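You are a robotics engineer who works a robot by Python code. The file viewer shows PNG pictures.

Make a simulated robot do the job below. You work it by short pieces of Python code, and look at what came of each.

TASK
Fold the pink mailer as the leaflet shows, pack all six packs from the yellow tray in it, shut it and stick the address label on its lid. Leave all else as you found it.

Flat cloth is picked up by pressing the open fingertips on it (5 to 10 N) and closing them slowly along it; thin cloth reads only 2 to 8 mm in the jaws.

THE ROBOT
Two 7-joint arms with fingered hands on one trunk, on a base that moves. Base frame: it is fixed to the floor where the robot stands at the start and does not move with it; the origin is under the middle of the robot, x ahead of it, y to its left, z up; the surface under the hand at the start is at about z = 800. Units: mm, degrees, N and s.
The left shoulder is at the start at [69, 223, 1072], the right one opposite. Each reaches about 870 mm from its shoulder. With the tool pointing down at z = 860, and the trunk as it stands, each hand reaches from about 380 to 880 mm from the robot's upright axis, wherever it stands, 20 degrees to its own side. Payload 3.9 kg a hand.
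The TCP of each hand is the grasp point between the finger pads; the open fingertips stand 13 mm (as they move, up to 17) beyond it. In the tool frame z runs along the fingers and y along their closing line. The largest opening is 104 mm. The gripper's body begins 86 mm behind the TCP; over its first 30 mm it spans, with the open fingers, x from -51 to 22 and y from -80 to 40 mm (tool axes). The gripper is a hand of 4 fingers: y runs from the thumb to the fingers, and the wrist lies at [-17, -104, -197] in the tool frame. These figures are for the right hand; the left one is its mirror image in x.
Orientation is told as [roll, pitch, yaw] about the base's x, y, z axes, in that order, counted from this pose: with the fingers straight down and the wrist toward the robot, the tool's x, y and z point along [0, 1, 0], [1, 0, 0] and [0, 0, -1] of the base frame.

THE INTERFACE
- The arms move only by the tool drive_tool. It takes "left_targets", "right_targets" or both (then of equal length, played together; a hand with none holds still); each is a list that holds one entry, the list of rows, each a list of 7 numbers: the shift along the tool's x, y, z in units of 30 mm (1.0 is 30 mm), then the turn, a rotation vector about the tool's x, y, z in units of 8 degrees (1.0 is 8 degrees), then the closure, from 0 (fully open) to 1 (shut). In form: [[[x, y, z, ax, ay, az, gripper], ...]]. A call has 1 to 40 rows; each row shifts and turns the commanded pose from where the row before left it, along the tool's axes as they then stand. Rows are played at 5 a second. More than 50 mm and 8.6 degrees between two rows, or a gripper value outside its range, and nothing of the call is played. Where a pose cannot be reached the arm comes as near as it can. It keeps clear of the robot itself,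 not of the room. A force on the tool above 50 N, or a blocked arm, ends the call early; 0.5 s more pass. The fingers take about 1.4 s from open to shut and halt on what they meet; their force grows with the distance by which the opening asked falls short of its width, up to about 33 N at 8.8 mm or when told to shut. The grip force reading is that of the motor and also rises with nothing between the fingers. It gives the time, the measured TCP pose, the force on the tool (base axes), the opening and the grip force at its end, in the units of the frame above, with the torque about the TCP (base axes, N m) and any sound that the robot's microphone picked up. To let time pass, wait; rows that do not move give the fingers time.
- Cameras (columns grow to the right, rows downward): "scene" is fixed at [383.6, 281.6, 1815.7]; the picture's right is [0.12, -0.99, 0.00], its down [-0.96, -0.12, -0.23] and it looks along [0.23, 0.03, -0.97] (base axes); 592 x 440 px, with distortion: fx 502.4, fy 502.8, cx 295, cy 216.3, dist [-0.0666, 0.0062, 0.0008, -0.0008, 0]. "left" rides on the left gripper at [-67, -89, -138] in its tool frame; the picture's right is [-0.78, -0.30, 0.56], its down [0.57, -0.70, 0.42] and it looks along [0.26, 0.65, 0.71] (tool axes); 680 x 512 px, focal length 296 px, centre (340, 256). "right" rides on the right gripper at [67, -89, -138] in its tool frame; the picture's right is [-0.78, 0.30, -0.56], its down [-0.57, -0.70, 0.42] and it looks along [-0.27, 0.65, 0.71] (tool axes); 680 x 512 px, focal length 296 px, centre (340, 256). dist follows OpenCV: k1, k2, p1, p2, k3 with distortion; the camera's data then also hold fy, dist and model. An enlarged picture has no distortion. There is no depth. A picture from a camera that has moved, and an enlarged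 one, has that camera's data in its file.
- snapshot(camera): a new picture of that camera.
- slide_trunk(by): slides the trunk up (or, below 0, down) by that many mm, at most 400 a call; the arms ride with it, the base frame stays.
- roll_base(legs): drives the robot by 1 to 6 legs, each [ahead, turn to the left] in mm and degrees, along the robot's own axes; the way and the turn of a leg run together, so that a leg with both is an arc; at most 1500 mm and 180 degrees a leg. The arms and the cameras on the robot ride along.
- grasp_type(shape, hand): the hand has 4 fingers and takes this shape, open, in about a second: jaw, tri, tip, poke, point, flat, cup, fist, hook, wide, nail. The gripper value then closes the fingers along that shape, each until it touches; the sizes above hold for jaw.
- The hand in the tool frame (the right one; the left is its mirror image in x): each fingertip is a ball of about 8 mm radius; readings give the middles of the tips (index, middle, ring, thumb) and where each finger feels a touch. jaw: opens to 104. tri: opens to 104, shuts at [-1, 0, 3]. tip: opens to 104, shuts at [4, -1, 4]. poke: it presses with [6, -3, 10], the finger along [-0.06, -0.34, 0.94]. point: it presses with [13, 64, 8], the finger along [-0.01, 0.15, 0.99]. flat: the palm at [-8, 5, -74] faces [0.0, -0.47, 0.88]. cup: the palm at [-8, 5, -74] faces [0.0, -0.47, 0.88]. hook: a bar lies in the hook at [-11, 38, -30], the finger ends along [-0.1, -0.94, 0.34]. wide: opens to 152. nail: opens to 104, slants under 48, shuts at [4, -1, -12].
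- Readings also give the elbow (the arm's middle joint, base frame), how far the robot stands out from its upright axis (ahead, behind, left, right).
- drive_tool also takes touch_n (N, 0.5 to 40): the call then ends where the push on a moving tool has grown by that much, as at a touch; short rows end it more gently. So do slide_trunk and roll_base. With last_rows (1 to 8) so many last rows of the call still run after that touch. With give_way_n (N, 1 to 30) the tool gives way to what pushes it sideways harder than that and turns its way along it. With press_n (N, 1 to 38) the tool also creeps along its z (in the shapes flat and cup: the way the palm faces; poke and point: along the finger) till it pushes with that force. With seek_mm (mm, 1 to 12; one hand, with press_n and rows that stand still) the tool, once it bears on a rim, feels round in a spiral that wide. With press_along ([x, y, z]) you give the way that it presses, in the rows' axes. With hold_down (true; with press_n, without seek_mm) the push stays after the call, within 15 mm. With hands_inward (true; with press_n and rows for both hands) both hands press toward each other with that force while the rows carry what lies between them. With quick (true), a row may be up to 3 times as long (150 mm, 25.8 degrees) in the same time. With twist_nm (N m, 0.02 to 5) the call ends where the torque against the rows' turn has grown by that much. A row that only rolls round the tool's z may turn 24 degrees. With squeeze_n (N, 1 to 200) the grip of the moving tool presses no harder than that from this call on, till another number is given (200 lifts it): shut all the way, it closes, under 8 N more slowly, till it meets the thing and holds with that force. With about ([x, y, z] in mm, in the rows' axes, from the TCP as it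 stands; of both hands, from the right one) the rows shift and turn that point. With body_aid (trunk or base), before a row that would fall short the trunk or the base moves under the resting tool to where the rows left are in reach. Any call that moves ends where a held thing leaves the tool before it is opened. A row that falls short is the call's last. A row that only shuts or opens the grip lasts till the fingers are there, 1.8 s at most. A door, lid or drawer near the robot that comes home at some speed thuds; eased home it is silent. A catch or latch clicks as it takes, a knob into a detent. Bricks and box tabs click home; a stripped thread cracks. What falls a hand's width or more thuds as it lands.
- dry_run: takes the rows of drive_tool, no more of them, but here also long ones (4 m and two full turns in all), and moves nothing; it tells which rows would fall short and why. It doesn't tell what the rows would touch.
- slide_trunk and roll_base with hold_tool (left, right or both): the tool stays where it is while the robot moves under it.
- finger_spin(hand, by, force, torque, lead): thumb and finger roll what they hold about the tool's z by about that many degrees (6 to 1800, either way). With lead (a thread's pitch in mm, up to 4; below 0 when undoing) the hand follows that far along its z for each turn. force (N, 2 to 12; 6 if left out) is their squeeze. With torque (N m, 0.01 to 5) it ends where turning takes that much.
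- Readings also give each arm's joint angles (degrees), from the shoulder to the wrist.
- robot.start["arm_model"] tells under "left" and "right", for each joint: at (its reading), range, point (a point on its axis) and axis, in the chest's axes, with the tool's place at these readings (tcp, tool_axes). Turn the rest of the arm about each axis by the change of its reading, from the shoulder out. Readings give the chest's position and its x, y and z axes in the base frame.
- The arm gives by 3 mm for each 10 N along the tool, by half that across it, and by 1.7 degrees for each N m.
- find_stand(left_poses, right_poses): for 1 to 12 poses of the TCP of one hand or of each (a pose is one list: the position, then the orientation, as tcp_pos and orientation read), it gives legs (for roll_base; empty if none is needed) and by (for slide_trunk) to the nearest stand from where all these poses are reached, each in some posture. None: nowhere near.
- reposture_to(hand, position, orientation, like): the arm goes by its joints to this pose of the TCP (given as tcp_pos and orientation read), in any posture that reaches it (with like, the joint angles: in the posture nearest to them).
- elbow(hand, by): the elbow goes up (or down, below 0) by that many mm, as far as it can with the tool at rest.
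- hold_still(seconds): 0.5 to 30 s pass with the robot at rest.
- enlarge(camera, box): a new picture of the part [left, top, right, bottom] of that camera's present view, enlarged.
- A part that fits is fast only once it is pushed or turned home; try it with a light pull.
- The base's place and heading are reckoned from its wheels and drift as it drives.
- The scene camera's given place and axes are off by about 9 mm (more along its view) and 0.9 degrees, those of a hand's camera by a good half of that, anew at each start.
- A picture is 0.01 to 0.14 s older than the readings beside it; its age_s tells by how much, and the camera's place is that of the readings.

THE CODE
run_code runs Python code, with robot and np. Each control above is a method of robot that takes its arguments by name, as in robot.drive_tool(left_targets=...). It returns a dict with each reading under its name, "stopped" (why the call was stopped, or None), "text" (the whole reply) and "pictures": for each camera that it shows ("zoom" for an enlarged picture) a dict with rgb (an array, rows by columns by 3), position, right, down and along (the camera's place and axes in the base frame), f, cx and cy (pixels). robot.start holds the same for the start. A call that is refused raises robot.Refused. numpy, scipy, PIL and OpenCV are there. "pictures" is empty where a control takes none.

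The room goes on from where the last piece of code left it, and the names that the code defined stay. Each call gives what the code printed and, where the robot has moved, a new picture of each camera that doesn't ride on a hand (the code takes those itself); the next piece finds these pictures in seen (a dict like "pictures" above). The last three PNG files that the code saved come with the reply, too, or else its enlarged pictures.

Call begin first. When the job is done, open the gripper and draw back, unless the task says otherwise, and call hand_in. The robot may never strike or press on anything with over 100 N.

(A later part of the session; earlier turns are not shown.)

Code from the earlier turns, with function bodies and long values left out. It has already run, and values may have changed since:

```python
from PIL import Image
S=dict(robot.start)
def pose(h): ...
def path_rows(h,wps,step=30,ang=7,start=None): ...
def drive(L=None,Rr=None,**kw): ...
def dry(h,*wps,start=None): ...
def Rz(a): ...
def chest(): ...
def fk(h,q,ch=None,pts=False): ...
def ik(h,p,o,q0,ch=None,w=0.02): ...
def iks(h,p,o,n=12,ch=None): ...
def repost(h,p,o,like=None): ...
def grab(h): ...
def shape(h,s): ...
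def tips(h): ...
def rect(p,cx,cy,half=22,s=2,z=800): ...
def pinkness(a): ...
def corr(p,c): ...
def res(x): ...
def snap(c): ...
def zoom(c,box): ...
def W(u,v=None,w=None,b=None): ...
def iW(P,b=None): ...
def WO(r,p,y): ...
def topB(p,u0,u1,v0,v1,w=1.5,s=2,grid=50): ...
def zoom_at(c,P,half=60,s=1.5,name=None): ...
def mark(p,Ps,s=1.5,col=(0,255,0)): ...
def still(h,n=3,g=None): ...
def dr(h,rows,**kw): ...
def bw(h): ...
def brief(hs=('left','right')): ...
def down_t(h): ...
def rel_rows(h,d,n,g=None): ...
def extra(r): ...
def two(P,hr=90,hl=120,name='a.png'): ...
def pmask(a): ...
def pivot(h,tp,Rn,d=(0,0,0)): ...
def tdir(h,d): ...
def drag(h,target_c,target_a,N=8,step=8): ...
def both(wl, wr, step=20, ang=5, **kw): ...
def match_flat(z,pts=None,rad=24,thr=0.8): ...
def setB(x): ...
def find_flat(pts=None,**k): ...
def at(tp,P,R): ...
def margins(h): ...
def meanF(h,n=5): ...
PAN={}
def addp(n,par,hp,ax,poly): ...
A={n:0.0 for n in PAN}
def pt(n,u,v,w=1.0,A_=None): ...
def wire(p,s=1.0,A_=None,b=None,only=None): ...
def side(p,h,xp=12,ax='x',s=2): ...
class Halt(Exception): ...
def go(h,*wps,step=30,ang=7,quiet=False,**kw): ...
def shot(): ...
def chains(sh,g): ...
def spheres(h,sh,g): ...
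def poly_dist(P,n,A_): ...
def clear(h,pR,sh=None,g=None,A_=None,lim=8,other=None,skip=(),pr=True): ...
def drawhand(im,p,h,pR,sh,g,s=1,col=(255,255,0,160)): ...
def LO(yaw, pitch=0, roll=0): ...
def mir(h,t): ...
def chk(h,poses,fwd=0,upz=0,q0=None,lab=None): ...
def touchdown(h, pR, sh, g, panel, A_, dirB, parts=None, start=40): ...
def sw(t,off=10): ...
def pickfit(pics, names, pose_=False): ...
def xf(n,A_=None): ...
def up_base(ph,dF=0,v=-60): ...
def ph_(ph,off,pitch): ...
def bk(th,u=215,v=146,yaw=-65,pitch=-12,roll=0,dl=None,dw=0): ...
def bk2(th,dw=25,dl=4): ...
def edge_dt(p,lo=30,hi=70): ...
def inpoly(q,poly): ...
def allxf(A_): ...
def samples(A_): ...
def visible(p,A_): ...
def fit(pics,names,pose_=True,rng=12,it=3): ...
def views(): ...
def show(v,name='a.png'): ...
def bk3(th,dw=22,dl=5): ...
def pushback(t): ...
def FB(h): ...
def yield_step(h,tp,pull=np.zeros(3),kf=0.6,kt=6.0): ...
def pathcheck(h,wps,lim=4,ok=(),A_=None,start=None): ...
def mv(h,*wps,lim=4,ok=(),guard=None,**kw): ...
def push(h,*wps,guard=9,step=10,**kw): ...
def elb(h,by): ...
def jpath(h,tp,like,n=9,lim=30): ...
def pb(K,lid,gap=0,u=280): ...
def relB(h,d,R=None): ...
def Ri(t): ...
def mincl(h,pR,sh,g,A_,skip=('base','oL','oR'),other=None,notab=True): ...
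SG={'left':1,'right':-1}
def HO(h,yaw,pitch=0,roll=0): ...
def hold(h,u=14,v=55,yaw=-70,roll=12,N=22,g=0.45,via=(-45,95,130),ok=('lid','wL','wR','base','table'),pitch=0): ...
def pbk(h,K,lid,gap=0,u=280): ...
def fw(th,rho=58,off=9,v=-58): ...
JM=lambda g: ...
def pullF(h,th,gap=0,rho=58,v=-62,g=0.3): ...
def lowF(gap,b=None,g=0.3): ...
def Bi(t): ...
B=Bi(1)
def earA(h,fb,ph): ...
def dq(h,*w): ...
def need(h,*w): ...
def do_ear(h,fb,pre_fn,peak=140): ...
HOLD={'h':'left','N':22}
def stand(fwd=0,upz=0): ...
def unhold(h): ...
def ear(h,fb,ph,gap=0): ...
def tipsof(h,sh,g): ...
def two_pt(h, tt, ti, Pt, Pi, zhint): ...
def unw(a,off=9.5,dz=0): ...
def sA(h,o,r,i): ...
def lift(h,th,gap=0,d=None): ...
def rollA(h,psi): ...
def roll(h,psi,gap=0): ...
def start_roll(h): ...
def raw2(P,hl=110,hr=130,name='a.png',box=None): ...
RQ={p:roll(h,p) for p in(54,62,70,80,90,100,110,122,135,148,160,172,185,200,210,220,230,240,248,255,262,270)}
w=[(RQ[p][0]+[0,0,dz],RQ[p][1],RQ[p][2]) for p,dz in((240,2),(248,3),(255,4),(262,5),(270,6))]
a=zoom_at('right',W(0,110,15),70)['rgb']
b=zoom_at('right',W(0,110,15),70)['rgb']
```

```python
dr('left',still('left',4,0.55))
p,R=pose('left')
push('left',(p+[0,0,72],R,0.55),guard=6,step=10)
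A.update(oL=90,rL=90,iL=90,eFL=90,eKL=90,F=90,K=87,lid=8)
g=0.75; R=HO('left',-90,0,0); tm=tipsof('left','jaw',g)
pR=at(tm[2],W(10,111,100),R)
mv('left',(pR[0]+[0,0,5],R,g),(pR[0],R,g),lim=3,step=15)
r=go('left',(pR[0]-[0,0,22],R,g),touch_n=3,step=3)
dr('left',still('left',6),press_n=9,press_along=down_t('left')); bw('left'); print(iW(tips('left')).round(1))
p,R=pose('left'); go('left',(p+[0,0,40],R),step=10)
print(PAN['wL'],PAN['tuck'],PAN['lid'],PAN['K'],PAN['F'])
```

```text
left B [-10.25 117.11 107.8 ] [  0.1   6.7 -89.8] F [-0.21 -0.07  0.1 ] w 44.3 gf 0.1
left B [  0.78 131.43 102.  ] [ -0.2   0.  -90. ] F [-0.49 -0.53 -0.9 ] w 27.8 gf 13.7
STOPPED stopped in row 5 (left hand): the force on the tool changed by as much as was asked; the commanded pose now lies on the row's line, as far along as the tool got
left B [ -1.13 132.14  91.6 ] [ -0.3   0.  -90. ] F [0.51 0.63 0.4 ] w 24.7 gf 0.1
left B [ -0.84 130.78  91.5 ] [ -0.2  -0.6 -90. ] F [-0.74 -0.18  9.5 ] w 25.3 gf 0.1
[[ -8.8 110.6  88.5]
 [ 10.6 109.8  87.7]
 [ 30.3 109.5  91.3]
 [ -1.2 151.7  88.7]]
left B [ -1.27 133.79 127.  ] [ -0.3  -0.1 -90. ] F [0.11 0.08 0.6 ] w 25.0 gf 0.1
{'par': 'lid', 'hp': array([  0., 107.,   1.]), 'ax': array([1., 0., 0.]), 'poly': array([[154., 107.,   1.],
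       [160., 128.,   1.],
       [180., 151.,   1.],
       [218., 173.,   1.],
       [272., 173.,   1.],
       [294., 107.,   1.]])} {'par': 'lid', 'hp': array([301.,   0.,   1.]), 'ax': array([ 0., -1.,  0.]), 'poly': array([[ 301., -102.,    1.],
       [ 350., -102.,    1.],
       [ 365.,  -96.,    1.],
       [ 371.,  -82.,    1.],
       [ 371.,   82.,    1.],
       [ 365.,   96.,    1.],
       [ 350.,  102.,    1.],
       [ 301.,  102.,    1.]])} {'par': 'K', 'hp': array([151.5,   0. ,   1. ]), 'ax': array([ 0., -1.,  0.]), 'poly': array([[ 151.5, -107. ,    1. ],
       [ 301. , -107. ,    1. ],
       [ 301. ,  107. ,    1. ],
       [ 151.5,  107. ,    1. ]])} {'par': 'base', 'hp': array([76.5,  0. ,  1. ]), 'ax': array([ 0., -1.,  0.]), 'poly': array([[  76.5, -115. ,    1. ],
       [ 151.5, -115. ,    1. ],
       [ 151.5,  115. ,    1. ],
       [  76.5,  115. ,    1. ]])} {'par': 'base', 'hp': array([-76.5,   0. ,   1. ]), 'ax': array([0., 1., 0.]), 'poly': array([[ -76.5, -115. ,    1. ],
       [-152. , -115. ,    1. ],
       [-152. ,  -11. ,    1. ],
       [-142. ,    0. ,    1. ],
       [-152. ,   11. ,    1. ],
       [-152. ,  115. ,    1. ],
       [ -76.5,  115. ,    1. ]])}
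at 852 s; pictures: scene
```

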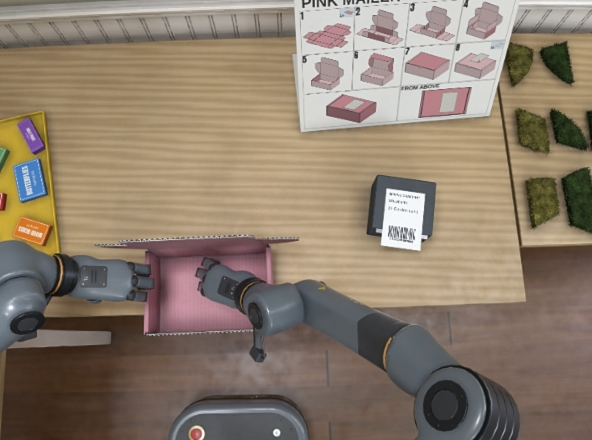

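```python
def fw(h,a,g=0.62,dT=56,dI=13,hT=254,hI=272,off=10,zh=(0.15,0,-1)):
    s=SG[h]; n='wL' if s>0 else 'wR'; A_={**A,n:a}; tt_,ti_,_=tipsof(h,'tip',g)
    return two_pt(h,tt_,ti_,pt(n,hT,s*(107+dT),1-off,A_),pt(n,hI,s*(107+dI),1+off,A_),[zh[0],zh[1]*s,zh[2]])
for g in(0.6,0.62,0.65,0.68): t_=tipsof('left','tip',g); print(g,np.linalg.norm(t_[0]-t_[1]).round(1))
print(np.linalg.norm([43,18,20]))
print(chains('tip',0.65))
for zh in [(0.15,0,-1),(0.3,-0.3,-1),(0.5,-0.2,-1)]:
    print(zh)
    for a in(-25,0,30,60,75,90,105,125):
        q=fw('left',a,0.65,zh=zh); print(a,iW(q[0]).round(),end=''); clear('left',q,'tip',0.65,{'wL':max(a,0)},lim=4,other=True)
```

```text
0.6 58.5
0.62 56.5
0.65 53.4
0.68 50.4
50.724747411889595
{'index': [(np.float64(12.0), np.float64(30.0), np.float64(-75.0)), (np.float64(10.7), np.float64(39.099999999999994), np.float64(-32.45)), (np.float64(9.399999999999999), np.float64(31.4), np.float64(-9.399999999999999)), (np.float64(8.75), np.float64(25.849999999999998), np.float64(3.65))], 'middle': [(-11, 33, -73), (-11, 30, -30), (-11, 2, -30), (-11, -5, -50)], 'ring': [(-34, 28, -76), (-33, 22, -35), (-31, -3, -38), (-29, -8, -58)], 'thumb': [(np.float64(10.0), np.float64(-25.0), np.float64(-92.0)), (np.float64(6.0), np.float64(-33.7), np.float64(-46.8)), (np.float64(2.0), np.float64(-29.7), np.float64(-14.75)), (np.float64(0.0), np.float64(-26.85), np.float64(2.6500000000000004))]}
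(0.15, 0, -1)
-25 [ 89. 136. 192.]   index2/wL:-5 index1/wL:-3
0 [ 75. 141. 190.]   thumb2/wL:1 thumb1/wL:1 index2/wL:2 index1/wL:2
30 [ 57. 139. 189.]   thumb2/wL:0 thumb1/wL:1 index2/wL:2 index1/wL:2
60 [ 43. 128. 188.]   thumb2/wL:1 index2/wL:2 thumb1/wL:2 index1/wL:2
75 [ 39. 120. 187.]   thumb2/wL:1 index2/wL:1 index1/wL:2 thumb1/wL:2
90 [ 37. 112. 187.]   thumb2/wL:1 index2/wL:1 index1/wL:1 thumb1/wL:2 index2/lid:2 index1/tuck:2 index1/lid:2
105 [ 37. 103. 187.]   index1/tuck:-1 index2/lid:-1 index1/lid:-1 thumb2/wL:1 index2/wL:1 index1/wL:1 thumb1/wL:2 index0/tuck:3
125 [ 40.  91. 187.]   index1/tuck:-6 index2/lid:-6 index1/lid:-6 index0/tuck:-2 index1/wL:1 index2/wL:1 thumb2/wL:1 thumb1/wL:3
(0.3, -0.3, -1)
-25 [ 88. 137. 193.]   index2/wL:-4 index1/wL:0
0 [ 74. 142. 191.]   thumb2/wL:-3 thumb1/wL:-2 index2/wL:2
30 [ 57. 139. 189.]   thumb2/wL:-1 thumb1/wL:-1 index2/wL:2 index1/wL:4
60 [ 43. 128. 187.]   index2/wL:1 index1/wL:1 thumb2/wL:1 thumb1/wL:3
75 [ 39. 120. 187.]   index1/wL:-1 index2/wL:-0 thumb2/wL:1 index1/tuck:2 index1/lid:3 index2/lid:4
90 [ 37. 112. 186.]   index1/wL:-2 index2/wL:-1 index1/tuck:-1 index1/lid:0 index2/lid:1 thumb2/wL:1 index0/tuck:3
105 [ 37. 103. 186.]   index1/wL:-3 index1/tuck:-3 index1/lid:-2 index2/wL:-2 index2/lid:-2 index0/tuck:1 thumb2/wL:1
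125 [ 41.  92. 186.]   index2/lid:-6 index1/lid:-5 index1/tuck:-5 index1/wL:-4 index2/wL:-3 index0/tuck:-0 thumb2/wL:1
(0.5, -0.2, -1)
-25 [ 88. 137. 193.]   index2/wL:-4 index1/wL:1
0 [ 74. 142. 192.]   thumb2/wL:-5 thumb1/wL:-4 index2/wL:2
30 [ 56. 139. 190.]   thumb2/wL:-4 thumb1/wL:-3 index2/wL:2
60 [ 43. 128. 188.]   thumb2/wL:-2 thumb1/wL:-1 index2/wL:2
75 [ 39. 120. 187.]   thumb2/wL:-0 thumb1/wL:1 index2/wL:2 index1/wL:3
90 [ 37. 112. 187.]   index2/wL:1 index1/wL:1 thumb2/wL:1 index1/tuck:2 index2/lid:2 index1/lid:2 thumb1/wL:3
105 [ 37. 103. 186.]   index1/tuck:-2 index2/lid:-1 index1/lid:-1 index1/wL:-1 index2/wL:-0 thumb2/wL:1 index0/tuck:2
125 [ 41.  92. 186.]   index2/lid:-6 index1/lid:-5 index1/tuck:-5 index1/wL:-3 index2/wL:-2 index0/tuck:-1 thumb2/wL:1
at 852 s; pictures: none, as the robot has not moved
```

```python
def fw(h,a,off=10,dT=56,hT=254,hI=272,zh=(0.12,0,-1),up=0):
    s=SG[h]; n='wL' if s>0 else 'wR'; A_={**A,n:a}; ar=np.radians(a)
    dI=max(13,(13.5-10*np.cos(ar))/max(np.sin(ar),1e-3)) if a>70 else 13
    Pt=pt(n,hT,s*(107+dT),1-off,A_); Pi=pt(n,hI,s*(107+dI),1+off,A_)
    g=float(0.6+(58.5-np.linalg.norm(Pt-Pi))/101); tt_,ti_,_=tipsof(h,'tip',g)
    p,R=two_pt(h,tt_,ti_,Pt,Pi,[zh[0],zh[1]*s,zh[2]]); return (p+[0,0,up],R,g)
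for a in(0,30,60,75,90,105,115,125):
    q=fw('left',a); print(a,iW(q[0]).round(),round(q[2],2),end=''); clear('left',q[:2],'tip',q[2],{'wL':max(a,0)},lim=4,other=True)
qa=fw('left',0,20,up=55)
p,R=pose('left')
w=[(W(0,160,200),R,0.6),(W(20,165,265),qa[1],qa[2]),qa]
print(dq('left',*w,fw('left',0,20),*[fw('left',a) for a in(0,30,60,90,125)]))
mv('left',w[0],lim=8,step=25); shape('left','tip')
mv('left',*w[1:],lim=8,step=25); margins('left')
v=views(); fit(v,['K','lid','wL','wR','tuck'],rng=8); show(v,'e3.png')
```

```text
0 [ 75. 141. 190.] 0.68   thumb2/wL:0 index2/wL:1 index1/wL:1 thumb1/wL:1
30 [ 57. 139. 189.] 0.68   thumb2/wL:0 index2/wL:1 index1/wL:1 thumb1/wL:1
60 [ 43. 128. 188.] 0.68   thumb2/wL:0 index2/wL:1 index1/wL:1 thumb1/wL:1
75 [ 39. 120. 187.] 0.68   thumb2/wL:0 index2/wL:1 index1/wL:1 thumb1/wL:2
90 [ 36. 111. 187.] 0.68   thumb2/wL:0 index2/wL:1 index1/wL:1 thumb1/wL:2 index1/tuck:3 index2/lid:4 index1/lid:4
105 [ 35. 102. 187.] 0.71   index2/wL:0 thumb2/wL:0 index1/wL:1 thumb1/wL:3 index1/tuck:3 index2/lid:4 index1/lid:4
115 [ 35.  95. 187.] 0.73   index2/wL:0 thumb2/wL:0 index1/wL:1 thumb1/wL:3 index1/tuck:3 index2/lid:4 index1/lid:4
125 [ 36.  88. 187.] 0.76   index2/wL:0 thumb2/wL:0 index1/wL:1
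every row is in reach
left B [  0.54 159.33 201.2 ] [ -0.2  -0.1 -90. ] F [ 0.28 -0.75  0.  ] w 40.2 gf 0.1
left tip [[-11.8, 56.1, 4.4], [11.3, -3.9, -42.1], [29.6, -6.7, -50.8], [0.3, -59.7, 1.2]] 101.9
left B [ 74.87 139.79 242.3 ] [   2.9  -14.9 -125.5] F [0.03 0.2  0.4 ] w 39.2 gf 0.2
left [  65.3   42.7  -34.    68.1  120.  -105.3  -78.8] margin 9.700000000000003
{'K': 85.5, 'lid': 11.2, 'wL': -2.3, 'wR': 1.8, 'tuck': 5.3} [428.5 439.9] 8.81 med px 0.99
at 856 s; pictures: scene, e3.png
```

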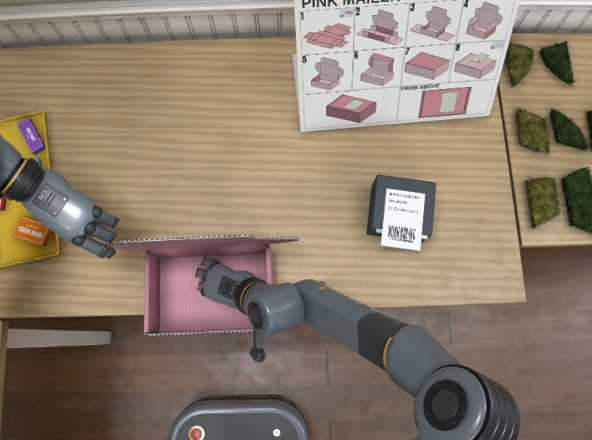

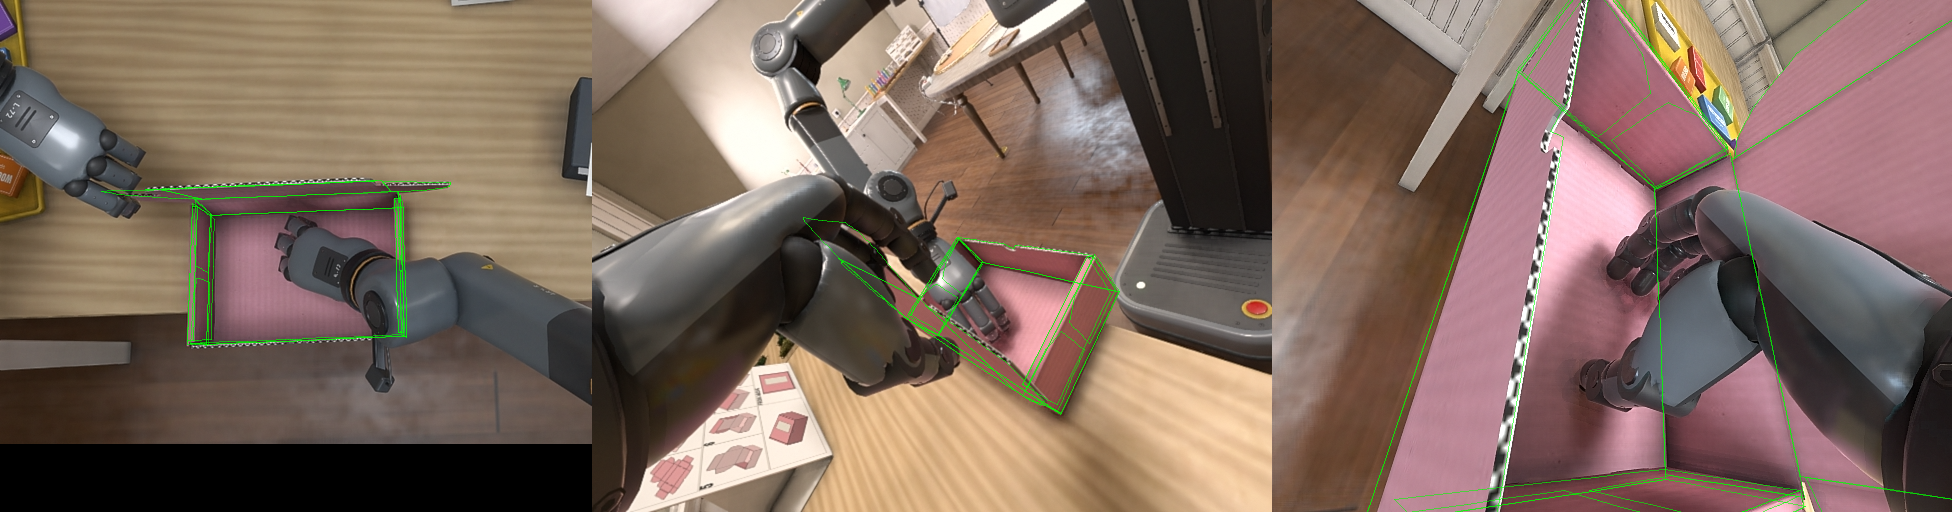

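```python
A['wL']=0
mv('left',fw('left',0,20,up=50),fw('left',0,20),lim=3,guard=4,step=10)
push('left',fw('left',0,10.5),guard=5,step=5); print(S['left_touch'])
push('left',*[fw('left',a,9.5) for a in(10,20,30,40,50,60)],guard=7,step=8); print(S['left_touch']); bw('right')
A['wL']=55
v=views(); fit(v,['wL','K','lid'],rng=12); show(v,'e4.png')
```

```text
PATH left {('middle1', 'lid'): 0, ('middle1', 'wL'): 2}
Traceback (most recent call last):
  File "code146", line 2, in <module>
    mv('left',fw('left',0,20,up=50),fw('left',0,20),lim=3,guard=4,step=10)
    ~~^^^^^^^^^^^^^^^^^^^^^^^^^^^^^^^^^^^^^^^^^^^^^^^^^^^^^^^^^^^^^^^^^^^^
  File "code64", line 15, in mv
    if w: print('PATH',h,{k:round(v) for k,v in w.items()}); raise Halt('path')
                                                             ^^^^^^^^^^^^^^^^^^
Halt: path
at 856 s; pictures: none, as the robot has not moved
```

```python
for kw in [dict(hT=257,hI=275),dict(hT=257,hI=275,zh=(0.0,0,-1)),dict(hT=257,hI=275,zh=(0.25,0,-1)),dict(hT=254,hI=275),dict(hT=260,hI=275)]:
    print(kw)
    for a,off in((0,20),(0,15),(0,10),(20,10),(60,10)):
        q=fw('left',a,off,**kw); print(' ',a,off,end=''); clear('left',q[:2],'tip',q[2],{'wL':a},lim=6,other=True)
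```

```text
{'hT': 257, 'hI': 275}
  0 20   middle1/lid:1 middle1/tuck:5 middle1/wL:5
  0 15   middle1/lid:5 thumb2/wL:5 index2/wL:6
  0 10   index2/wL:0 thumb2/wL:0 index1/wL:2 thumb1/wL:3
  20 10   index2/wL:0 thumb2/wL:0 index1/wL:2 thumb1/wL:3
  60 10   index2/wL:0 thumb2/wL:0 index1/wL:2 thumb1/wL:3 index1/tuck:5
{'hT': 257, 'hI': 275, 'zh': (0.0, 0, -1)}
  0 20   middle1/lid:-1 middle1/tuck:3 middle1/wL:3 middle0/tuck:5 middle0/lid:5
  0 15   middle1/lid:4 index2/wL:5 index1/wL:5 thumb2/wL:5
  0 10   index2/wL:-1 index1/wL:-0 thumb2/wL:0 index1/lid:4 index2/lid:5 thumb1/wL:5
  20 10   index2/wL:-1 index1/wL:-1 thumb2/wL:0 index1/lid:4 index2/lid:5 thumb1/wL:6 index1/tuck:6
  60 10   index2/wL:-1 index1/wL:-0 thumb2/wL:0 index1/tuck:3 index1/lid:4 index2/lid:5 thumb1/wL:5
{'hT': 257, 'hI': 275, 'zh': (0.25, 0, -1)}
  0 20   middle1/lid:4
  0 15   thumb2/wL:5 index2/wL:6
  0 10   thumb2/wL:-1 thumb1/wL:1 index2/wL:1 index1/wL:4
  20 10   thumb2/wL:-1 thumb1/wL:1 index2/wL:1 index1/wL:4
  60 10   thumb2/wL:-1 index2/wL:1 thumb1/wL:1 index1/wL:3
{'hT': 254, 'hI': 275}
  0 20   middle1/lid:2 middle1/wL:5
  0 15   index2/wL:5 thumb2/wL:5 index1/wL:6
  0 10   index2/wL:0 thumb2/wL:0 index1/wL:1 thumb1/wL:2
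  20 10   index2/wL:0 thumb2/wL:0 index1/wL:1 thumb1/wL:2
  60 10   index2/wL:0 thumb2/wL:0 index1/wL:1 thumb1/wL:3
{'hT': 260, 'hI': 275}
  0 20   middle1/lid:-0 middle1/tuck:3 middle0/tuck:4 middle1/wL:5
  0 15   middle1/lid:3 thumb2/wL:5 index2/wL:6
  0 10   thumb2/wL:0 index2/wL:1 index1/wL:2 thumb1/wL:5 index1/lid:6
  20 10   thumb2/wL:0 index2/wL:1 index1/wL:2 thumb1/wL:5 index1/lid:6
  60 10   thumb2/wL:0 index2/wL:1 index1/wL:2 index1/tuck:4 thumb1/wL:5 index1/lid:5 index2/lid:6
at 856 s; pictures: none, as the robot has not moved
```

```python
fw.__defaults__=(10,56,254,275,(0.2,0,-1),0)
mv('left',fw('left',0,17,up=48),fw('left',0,17),lim=3,guard=4,step=10)
push('left',fw('left',0,10.5),guard=5,step=5); print(S['left_touch'])
push('left',*[fw('left',a,9.5) for a in(10,20,30,40,50,60)],guard=7,step=8); print(S['left_touch']); bw('right')
A['wL']=55
v=views(); fit(v,['wL','K','lid'],rng=12); show(v,'e4.png')
```

```text
left B [ 73.94 137.13 192.8 ] [   6.9   -19.2  -120.91] F [ 0.12  0.79 -1.2 ] w 41.6 gf 0.0
left B [ 73.56 141.84 192.  ] [   6.9   -23.   -108.61] F [-0.27 -1.07 -0.4 ] w 35.8 gf 0.1
[[-11.0, 20.3, 12.0], None, None, None]
left B [ 40.32 127.87 188.5 ] [  5.1  -30.5  -45.81] F [-0.42  0.57 -0.7 ] w 32.4 gf 0.9
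[[-2.0, 29.9, -11.4], None, None, [-5.8, -23.2, 3.0]]
right B [ 14.08 -33.52  16.9 ] [-12.2   -1.5   70.29] F [-1.54 -0.17 22.7 ] w 53.4 gf 0.7
{'wL': 57.1, 'K': 85.9, 'lid': 12.0} [426.  439.1] 9.62 med px 1.13
at 863 s; pictures: scene, e4.png
```

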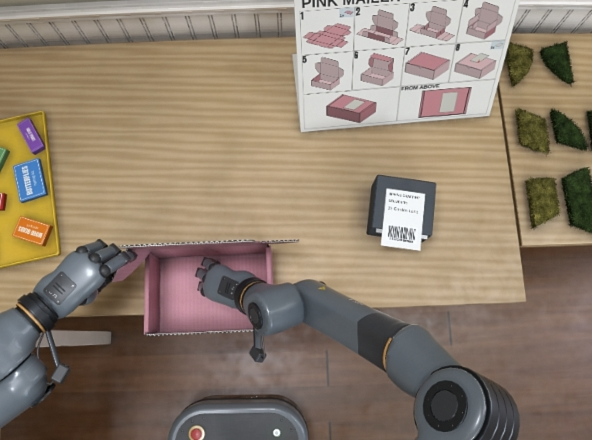

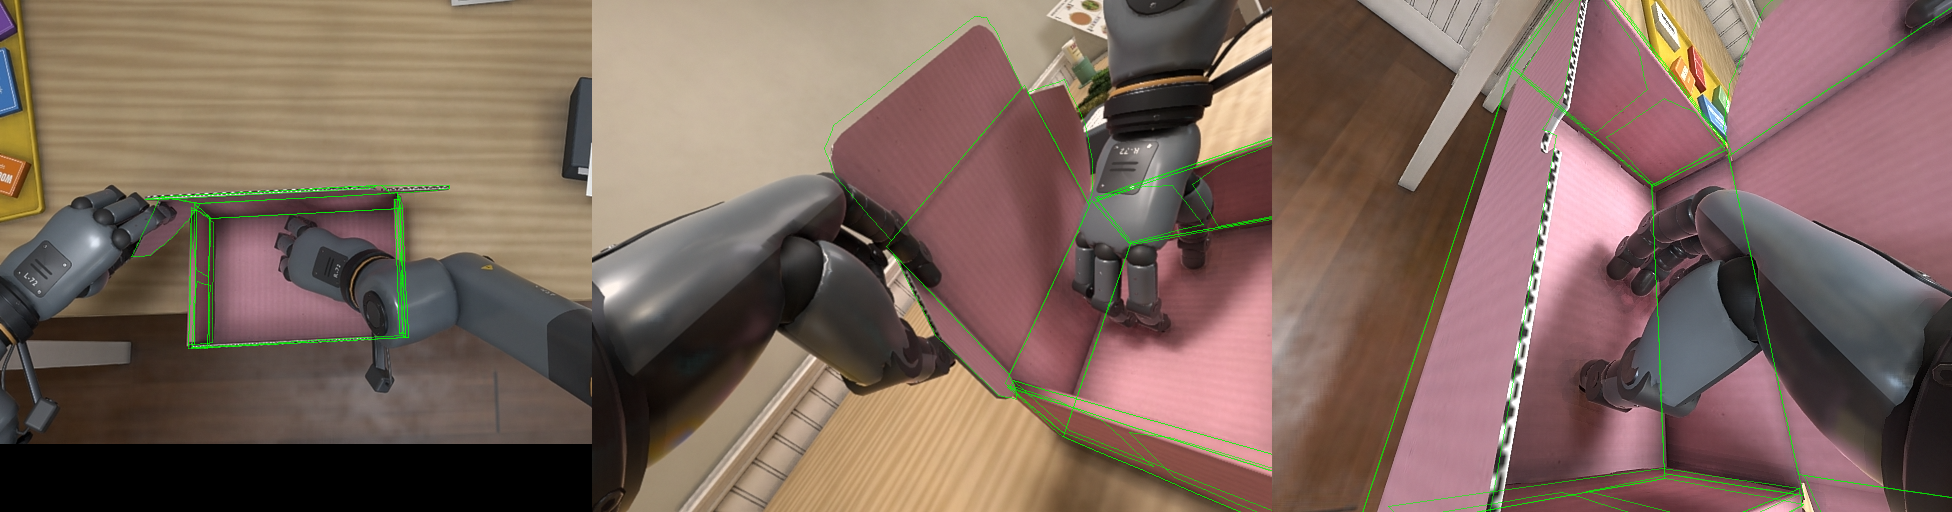

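```python
B['c']=np.array([428.,439.7]); B['a']=9.0; A.update(K=85.7,lid=11.3)
w=[fw('left',a,9.5) for a in(70,80,90,100,110,118,125)]
need('left',*w)
push('left',*w,guard=7,step=8); print(S['left_touch']); bw('right')
A['wL']=120
v=views(); fit(v,['wL','K','lid'],pose_=False,rng=12); show(v,'e5.png')
```

```text
left B [ 35.07  89.11 186.4 ] [ -9.3 -36.1  19. ] F [0.34 2.78 0.  ] w 25.9 gf 1.2
[None, None, None, [-4.9, -18.0, 3.9]]
right B [ 14.54 -33.49  16.9 ] [-12.2  -1.5  70.1] F [-0.79  0.13 22.2 ] w 53.4 gf 0.5
{'wL': 122.5, 'K': 85.4, 'lid': 12.4} [428.  439.7] 9.0 med px 1.54
at 866 s; pictures: scene, e5.png
```

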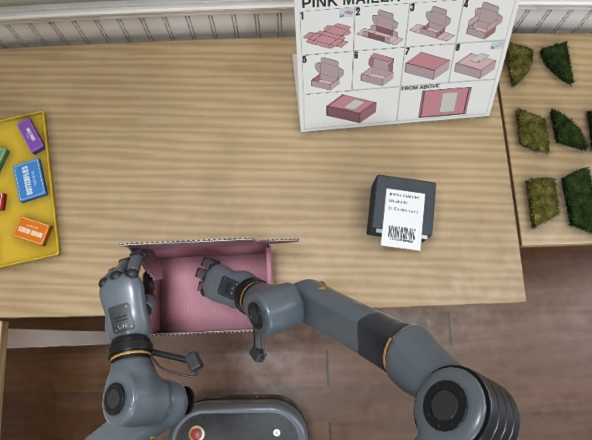

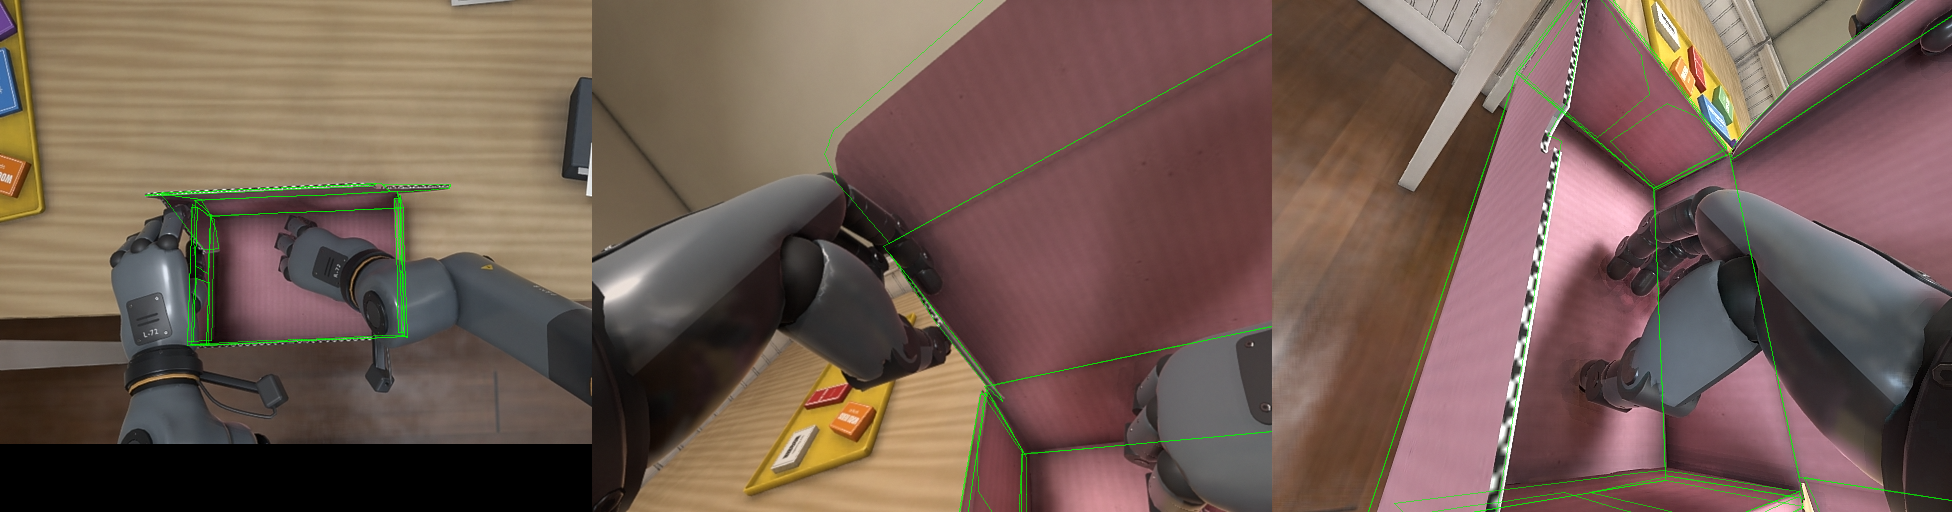

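```python
push('left',*[fw('left',a,10) for a in(115,105,95,88)],guard=7,step=8); print(S['left_touch'])
push('left',fw('left',84,11.5),guard=5,step=5); print(S['left_touch'])
A['wL']=84
v=views(); fit(v,['wL','K','lid'],pose_=False,rng=10); show(v,'e6.png')
```

```text
left B [ 33.98 112.87 186.9 ] [ -0.4 -32.7 -17.9] F [0.55 0.93 0.  ] w 34.7 gf 0.1
[None, None, None, [-4.9, -18.0, 3.9]]
left B [ 33.76 114.73 184.9 ] [  1.9 -31.3 -25.5] F [ 0.66 -0.31  0.2 ] w 35.3 gf 0.0
[None, None, None, [-4.9, -18.0, 3.9]]
{'wL': 84.4, 'K': 85.4, 'lid': 13.9} [428.  439.7] 9.0 med px 1.04
at 868 s; pictures: scene, e6.png
```

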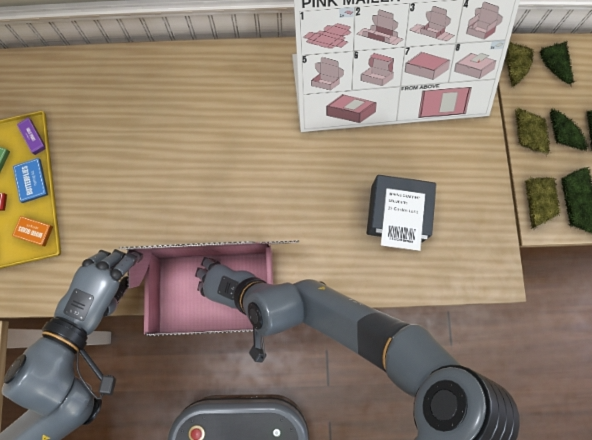

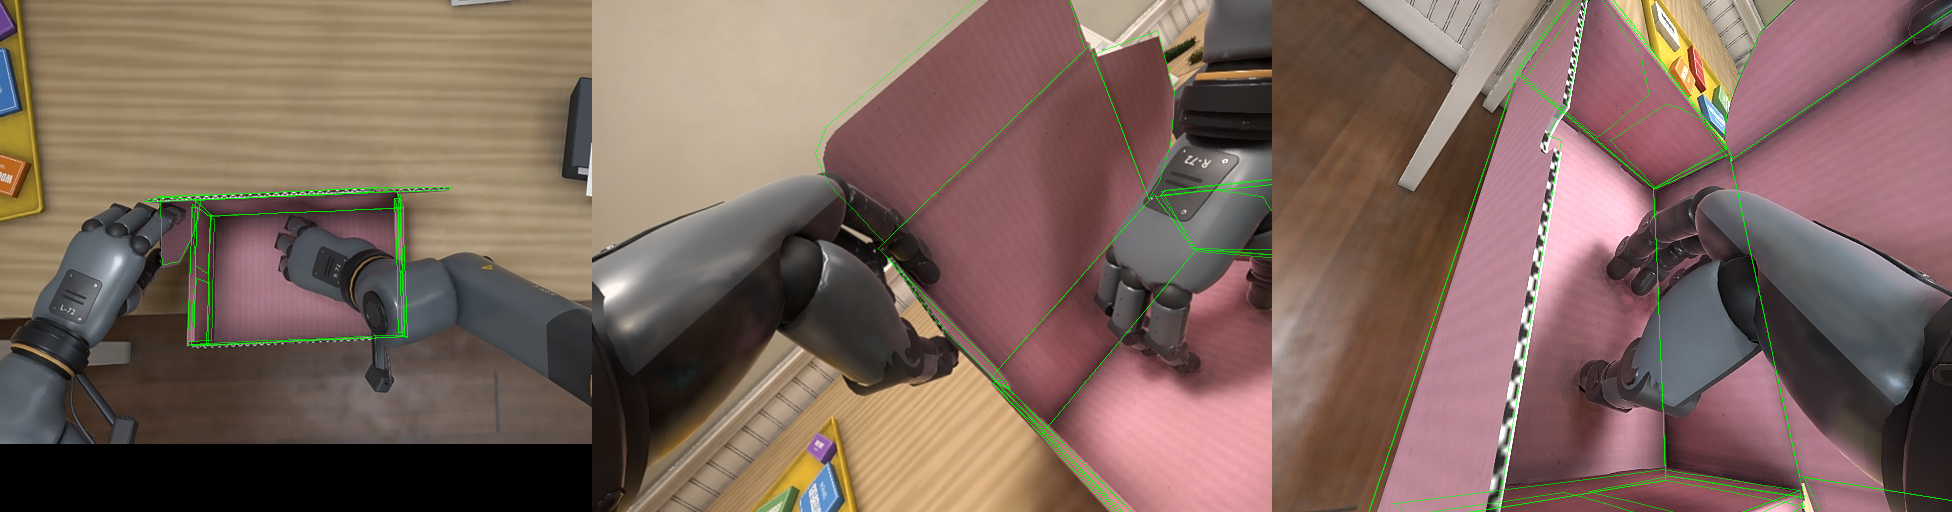

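```python
p,R=pose('left')
up=Rz(B['a'])@np.array([-12,1,50.])
print(pathcheck('left',[(p+up,R)],4))
push('left',(p+up,R),guard=4,step=10)
mv('left',(W(-20,150,240),HO('left',-50,-10,5)),lim=6,step=25)
shape('left','jaw')
for u,v_,yaw,roll_ in((12,38,-70,12),(5,38,-60,12),(5,38,-50,10),(0,38,-45,8)):
    print(u,v_,yaw,roll_,end=''); clear('left',(W(u,v_,19),HO('left',yaw,0,roll_)),'jaw',0.45,lim=12)
```

```text
{('index1', 'lid'): np.float64(2.5343067978132456), ('index2', 'lid'): np.float64(2.1985541933792074), ('index1', 'tuck'): np.float64(0.9964251248540705), ('index2', 'tuck'): np.float64(1.8172428044470728), ('index2', 'wL'): np.float64(2.058172080404363), ('thumb2', 'wL'): np.float64(2.4813798874117428)}
left B [ 19.07 116.55 234.2 ] [  2.  -31.4 -25.2] F [-0.43 -0.13 -0.2 ] w 35.3 gf 0.0
left B [-18.66 150.67 241.4 ] [  4.6 -10.1 -50.4] F [-0.2   0.64 -0.4 ] w 35.3 gf 0.0
left jaw [[-11.8, 56.1, 4.0], [10.5, 54.1, 4.1], [34.2, 50.8, 2.4], [-0.1, -59.5, 1.1]] 94.6
12 38 -70 12   wrist/wL:-11 index2/base:4 index2/table:6 thumb2/base:6 middle2/base:7 thumb2/table:8 middle2/table:9 palm/wL:12
5 38 -60 12   index2/base:4 index2/table:6 thumb2/base:6 middle2/base:7 thumb2/table:8 wrist/wL:9 middle2/table:9
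5 38 -50 10   index2/base:4 index2/table:6 thumb2/base:6 middle2/base:7 thumb2/table:8 middle2/table:9
0 38 -45 8   index2/base:4 thumb2/base:6 index2/table:6 middle2/base:7 thumb2/table:8 middle2/table:9
at 873 s; pictures: scene
```

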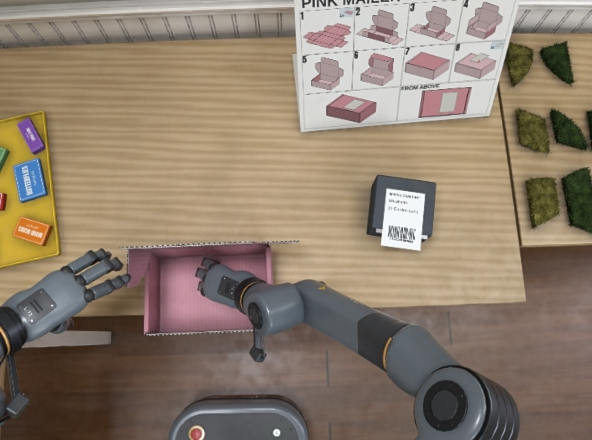

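```python
unhold('right')
w=[(W(-30,-90,150),HO('right',-75,0,8)),(W(0,-160,200),HO('right',-90,0,0),0.6)]
need('right',*w); mv('right',*w,lim=8,step=25)
R=HO('left',-50,0,10)
w=[(W(-50,130,190),R,0.45),(W(-45,70,150),R)]
print(dq('left',*w,(W(-30,45,125),R),(W(5,38,21),R)))
mv('left',*w,lim=8,step=25)
v=views(); fit(v,['wL','K','lid','wR'],rng=8); show(v,'e7.png')
```

```text
right B [  -0.92 -160.53  201.6 ] [ 0.  -0.2 89.9] F [ 0.46  0.33 -0.2 ] w 40.5 gf 0.0
every row is in reach
PATH left {('middle2', 'wL'): 6, ('ring2', 'wL'): -5}
Traceback (most recent call last):
  File "code152", line 7, in <module>
    mv('left',*w,lim=8,step=25)
    ~~^^^^^^^^^^^^^^^^^^^^^^^^^
  File "code64", line 15, in mv
    if w: print('PATH',h,{k:round(v) for k,v in w.items()}); raise Halt('path')
                                                             ^^^^^^^^^^^^^^^^^^
Halt: path
at 883 s; pictures: scene
```

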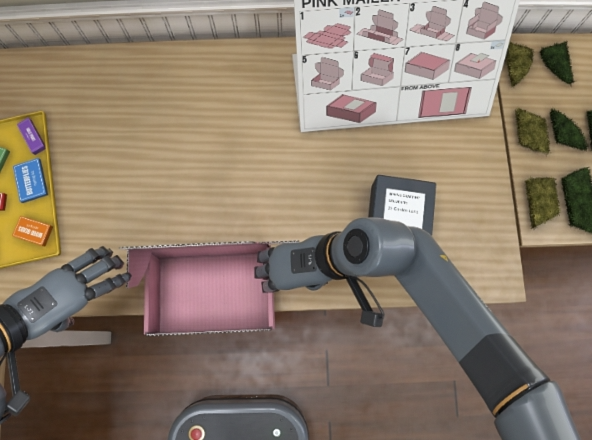

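```python
R=HO('left',-50,0,10)
w=[(W(-65,145,215),R,0.45),(W(-65,80,160),R),(W(-45,45,130),R)]
print(dq('left',*w,(W(5,38,21),R)))
mv('left',*w,lim=8,step=25)
v=views(); fit(v,['wL','K','lid','wR'],rng=8); show(v,'e7.png')
```

```text
every row is in reach
left B [-46.31  43.88 132.  ] [ 10.    0.1 -50. ] F [-0.69  0.11 -0.7 ] w 56.3 gf 0.0
{'wL': 82.0, 'K': 86.1, 'lid': 12.8, 'wR': 2.0} [427.6 439.7] 9.71 med px 0.82
at 889 s; pictures: scene, e7.png
```

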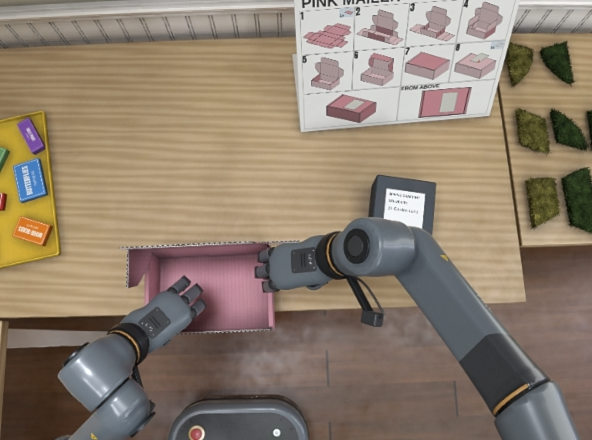

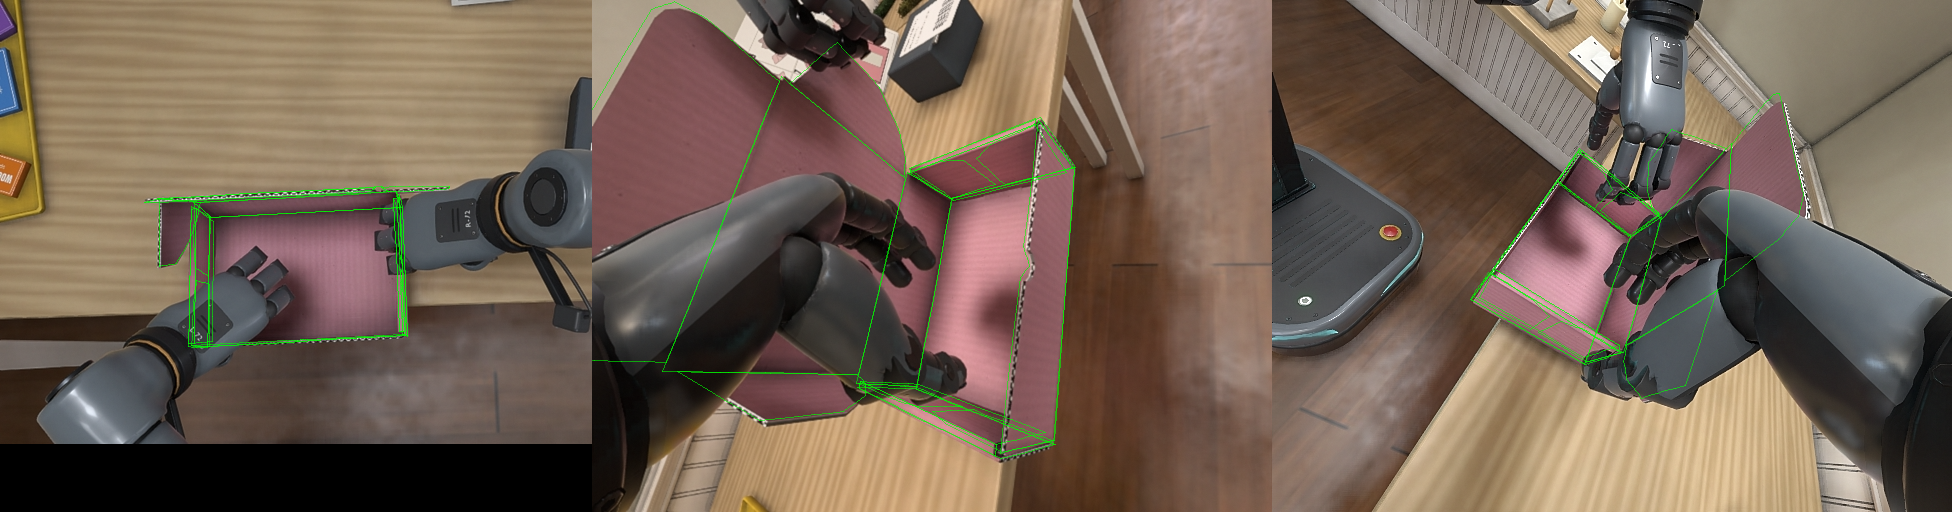

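```python
hold('left',u=5,v=38,yaw=-50,roll=10,via=(-35,42,115)); HOLD['h']='left'
qa=fw('right',0,17,up=50)
w=[(W(20,-165,265),qa[1],qa[2]),qa]
print(dq('right',*w,fw('right',0,17),*[fw('right',a) for a in(0,30,60,90,105,125)]))
for a in(0,30,60,75,90,105,115,125):
    q=fw('right',a); print(a,iW(q[0]).round(),round(q[2],2),end=''); clear('right',q[:2],'tip',q[2],{'wR':max(a,0)},lim=0,other=True)
    print('    other',{k:round(d) for k,d in clear('right',q[:2],'tip',q[2],{'wR':a},lim=40,other=True,pr=False).items() if k[1]=='OTHER'})
shape('right','tip')
mv('right',*w,lim=6,step=25); margins('right')
v=views(); fit(v,['K','lid','wL','wR','tuck'],rng=6); show(v,'e8.png')
```

```text
hold path {}
left B [ 5.4  38.67 16.6 ] [ 10.    -1.4  -49.71] F [-1.07  3.84 23.5 ] w 56.5 gf 0.0
[[21.0, 5.0, 12.0], [38.0, 18.0, 15.0], [54.0, 32.0, 23.0], [-18.0, 67.0, 13.0]]
every row is in reach
0 [  68. -141.  191.] 0.67   clear
    other {}
30 [  51. -139.  188.] 0.67   clear
    other {}
60 [  37. -128.  186.] 0.67   clear
    other {}
75 [  32. -120.  185.] 0.67   clear
    other {}
90 [  30. -112.  185.] 0.67   clear
    other {}
105 [  28. -102.  185.] 0.7   clear
    other {}
115 [ 28. -95. 185.] 0.72   clear
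    other {}
125 [ 29. -88. 185.] 0.75   clear
    other {}
right tip [[12.3, 58.0, 3.0], [-10.7, -4.6, -43.0], [-29.7, -7.2, -51.7], [-0.1, -58.7, 0.9]] 92.5
right B [  71.4 -139.5  239.8] [ -6.9  -17.6  121.89] F [ 0.1  -0.02  0.6 ] w 39.2 gf 0.1
right [  92.2   54.5 -111.4   55.7   -7.5   91.5   57. ] margin 23.5
{'K': 88.2, 'lid': 9.9, 'wL': 83.5, 'wR': -0.2, 'tuck': 6.5} [428.7 439.3] 9.47 med px 1.03
at 901 s; pictures: scene, e8.png
```

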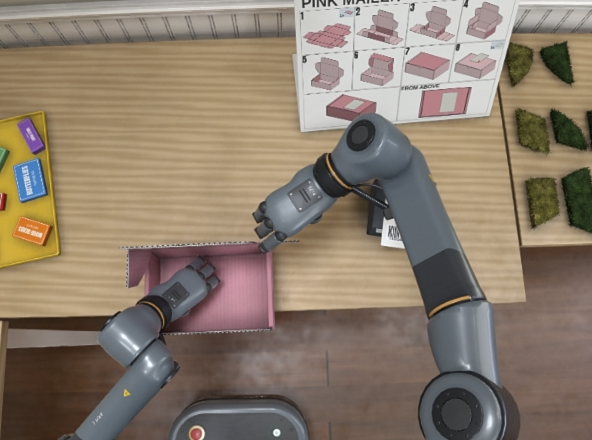

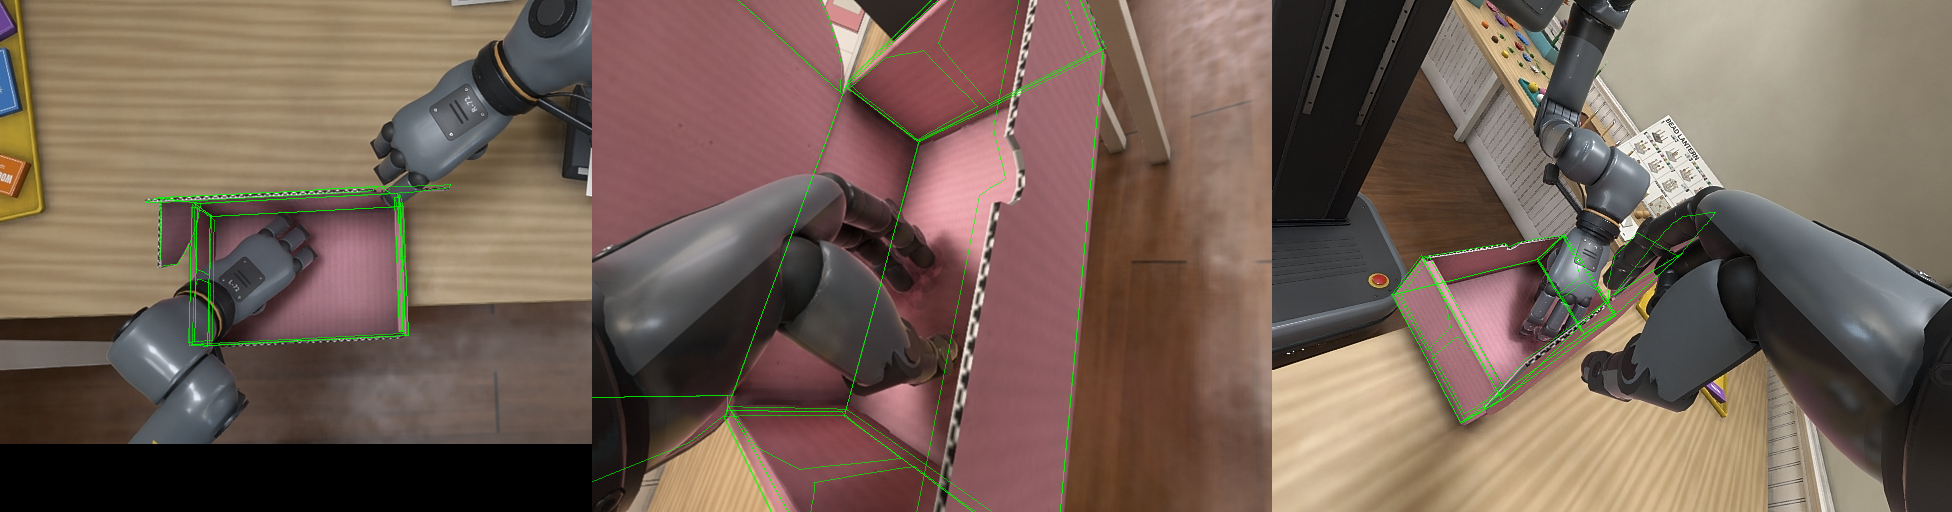

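```python
A.update(wR=0,F=88)
mv('right',fw('right',0,17,up=48),fw('right',0,17),lim=2.5,guard=4,step=10)
push('right',fw('right',0,10.5),guard=5,step=5)
push('right',*[fw('right',a,9.5) for a in(10,20,30,40,50,60)],guard=7,step=8); print(S['right_touch']); bw('left')
w=[fw('right',a,9.5) for a in(70,80,90,100,110,118,125)]
back=[fw('right',a,10) for a in(115,105,95,88)]+[fw('right',84,11.5)]
need('right',*w)
push('right',*w,guard=7,step=8); print(S['right_touch']); bw('left')
A['wR']=120
v=views(); fit(v,['wR','K','lid'],pose_=False,rng=12); show(v,'e9.png')
```

```text
right B [  66.4  -139.82  190.8 ] [ -6.5  -17.9  121.43] F [ 0.38 -0.77 -0.3 ] w 39.2 gf 0.1
right B [  67.42 -140.39  192.6 ] [ -6.8  -22.4  108.93] F [-0.43  0.48  0.5 ] w 34.1 gf 0.1
right B [  33.59 -128.67  184.4 ] [ -4.6  -31.3   46.13] F [ 2.01 -0.74  0.4 ] w 31.6 gf 1.6
[[3.0, 29.0, -11.8], None, None, [4.9, -22.2, 3.6]]
left B [ 6.69 36.41 15.3 ] [  9.9   -1.4  -49.57] F [ 2.2 -2.6 21.4] w 52.5 gf 0.4
right B [ 27.02 -87.83 188.2 ] [ 10.   -37.8  -19.67] F [-1.5  -2.28  1.  ] w 24.2 gf 0.0
[None, None, None, [6.1, -21.8, 5.3]]
left B [ 6.59 36.43 15.4 ] [ 10.    -1.4  -49.57] F [ 3.11 -2.65 21.4 ] w 52.5 gf 0.7
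{'wR': 127.7, 'K': 88.2, 'lid': 10.5} [428.7 439.3] 9.47 med px 1.04
at 910 s; pictures: scene, e9.png
```

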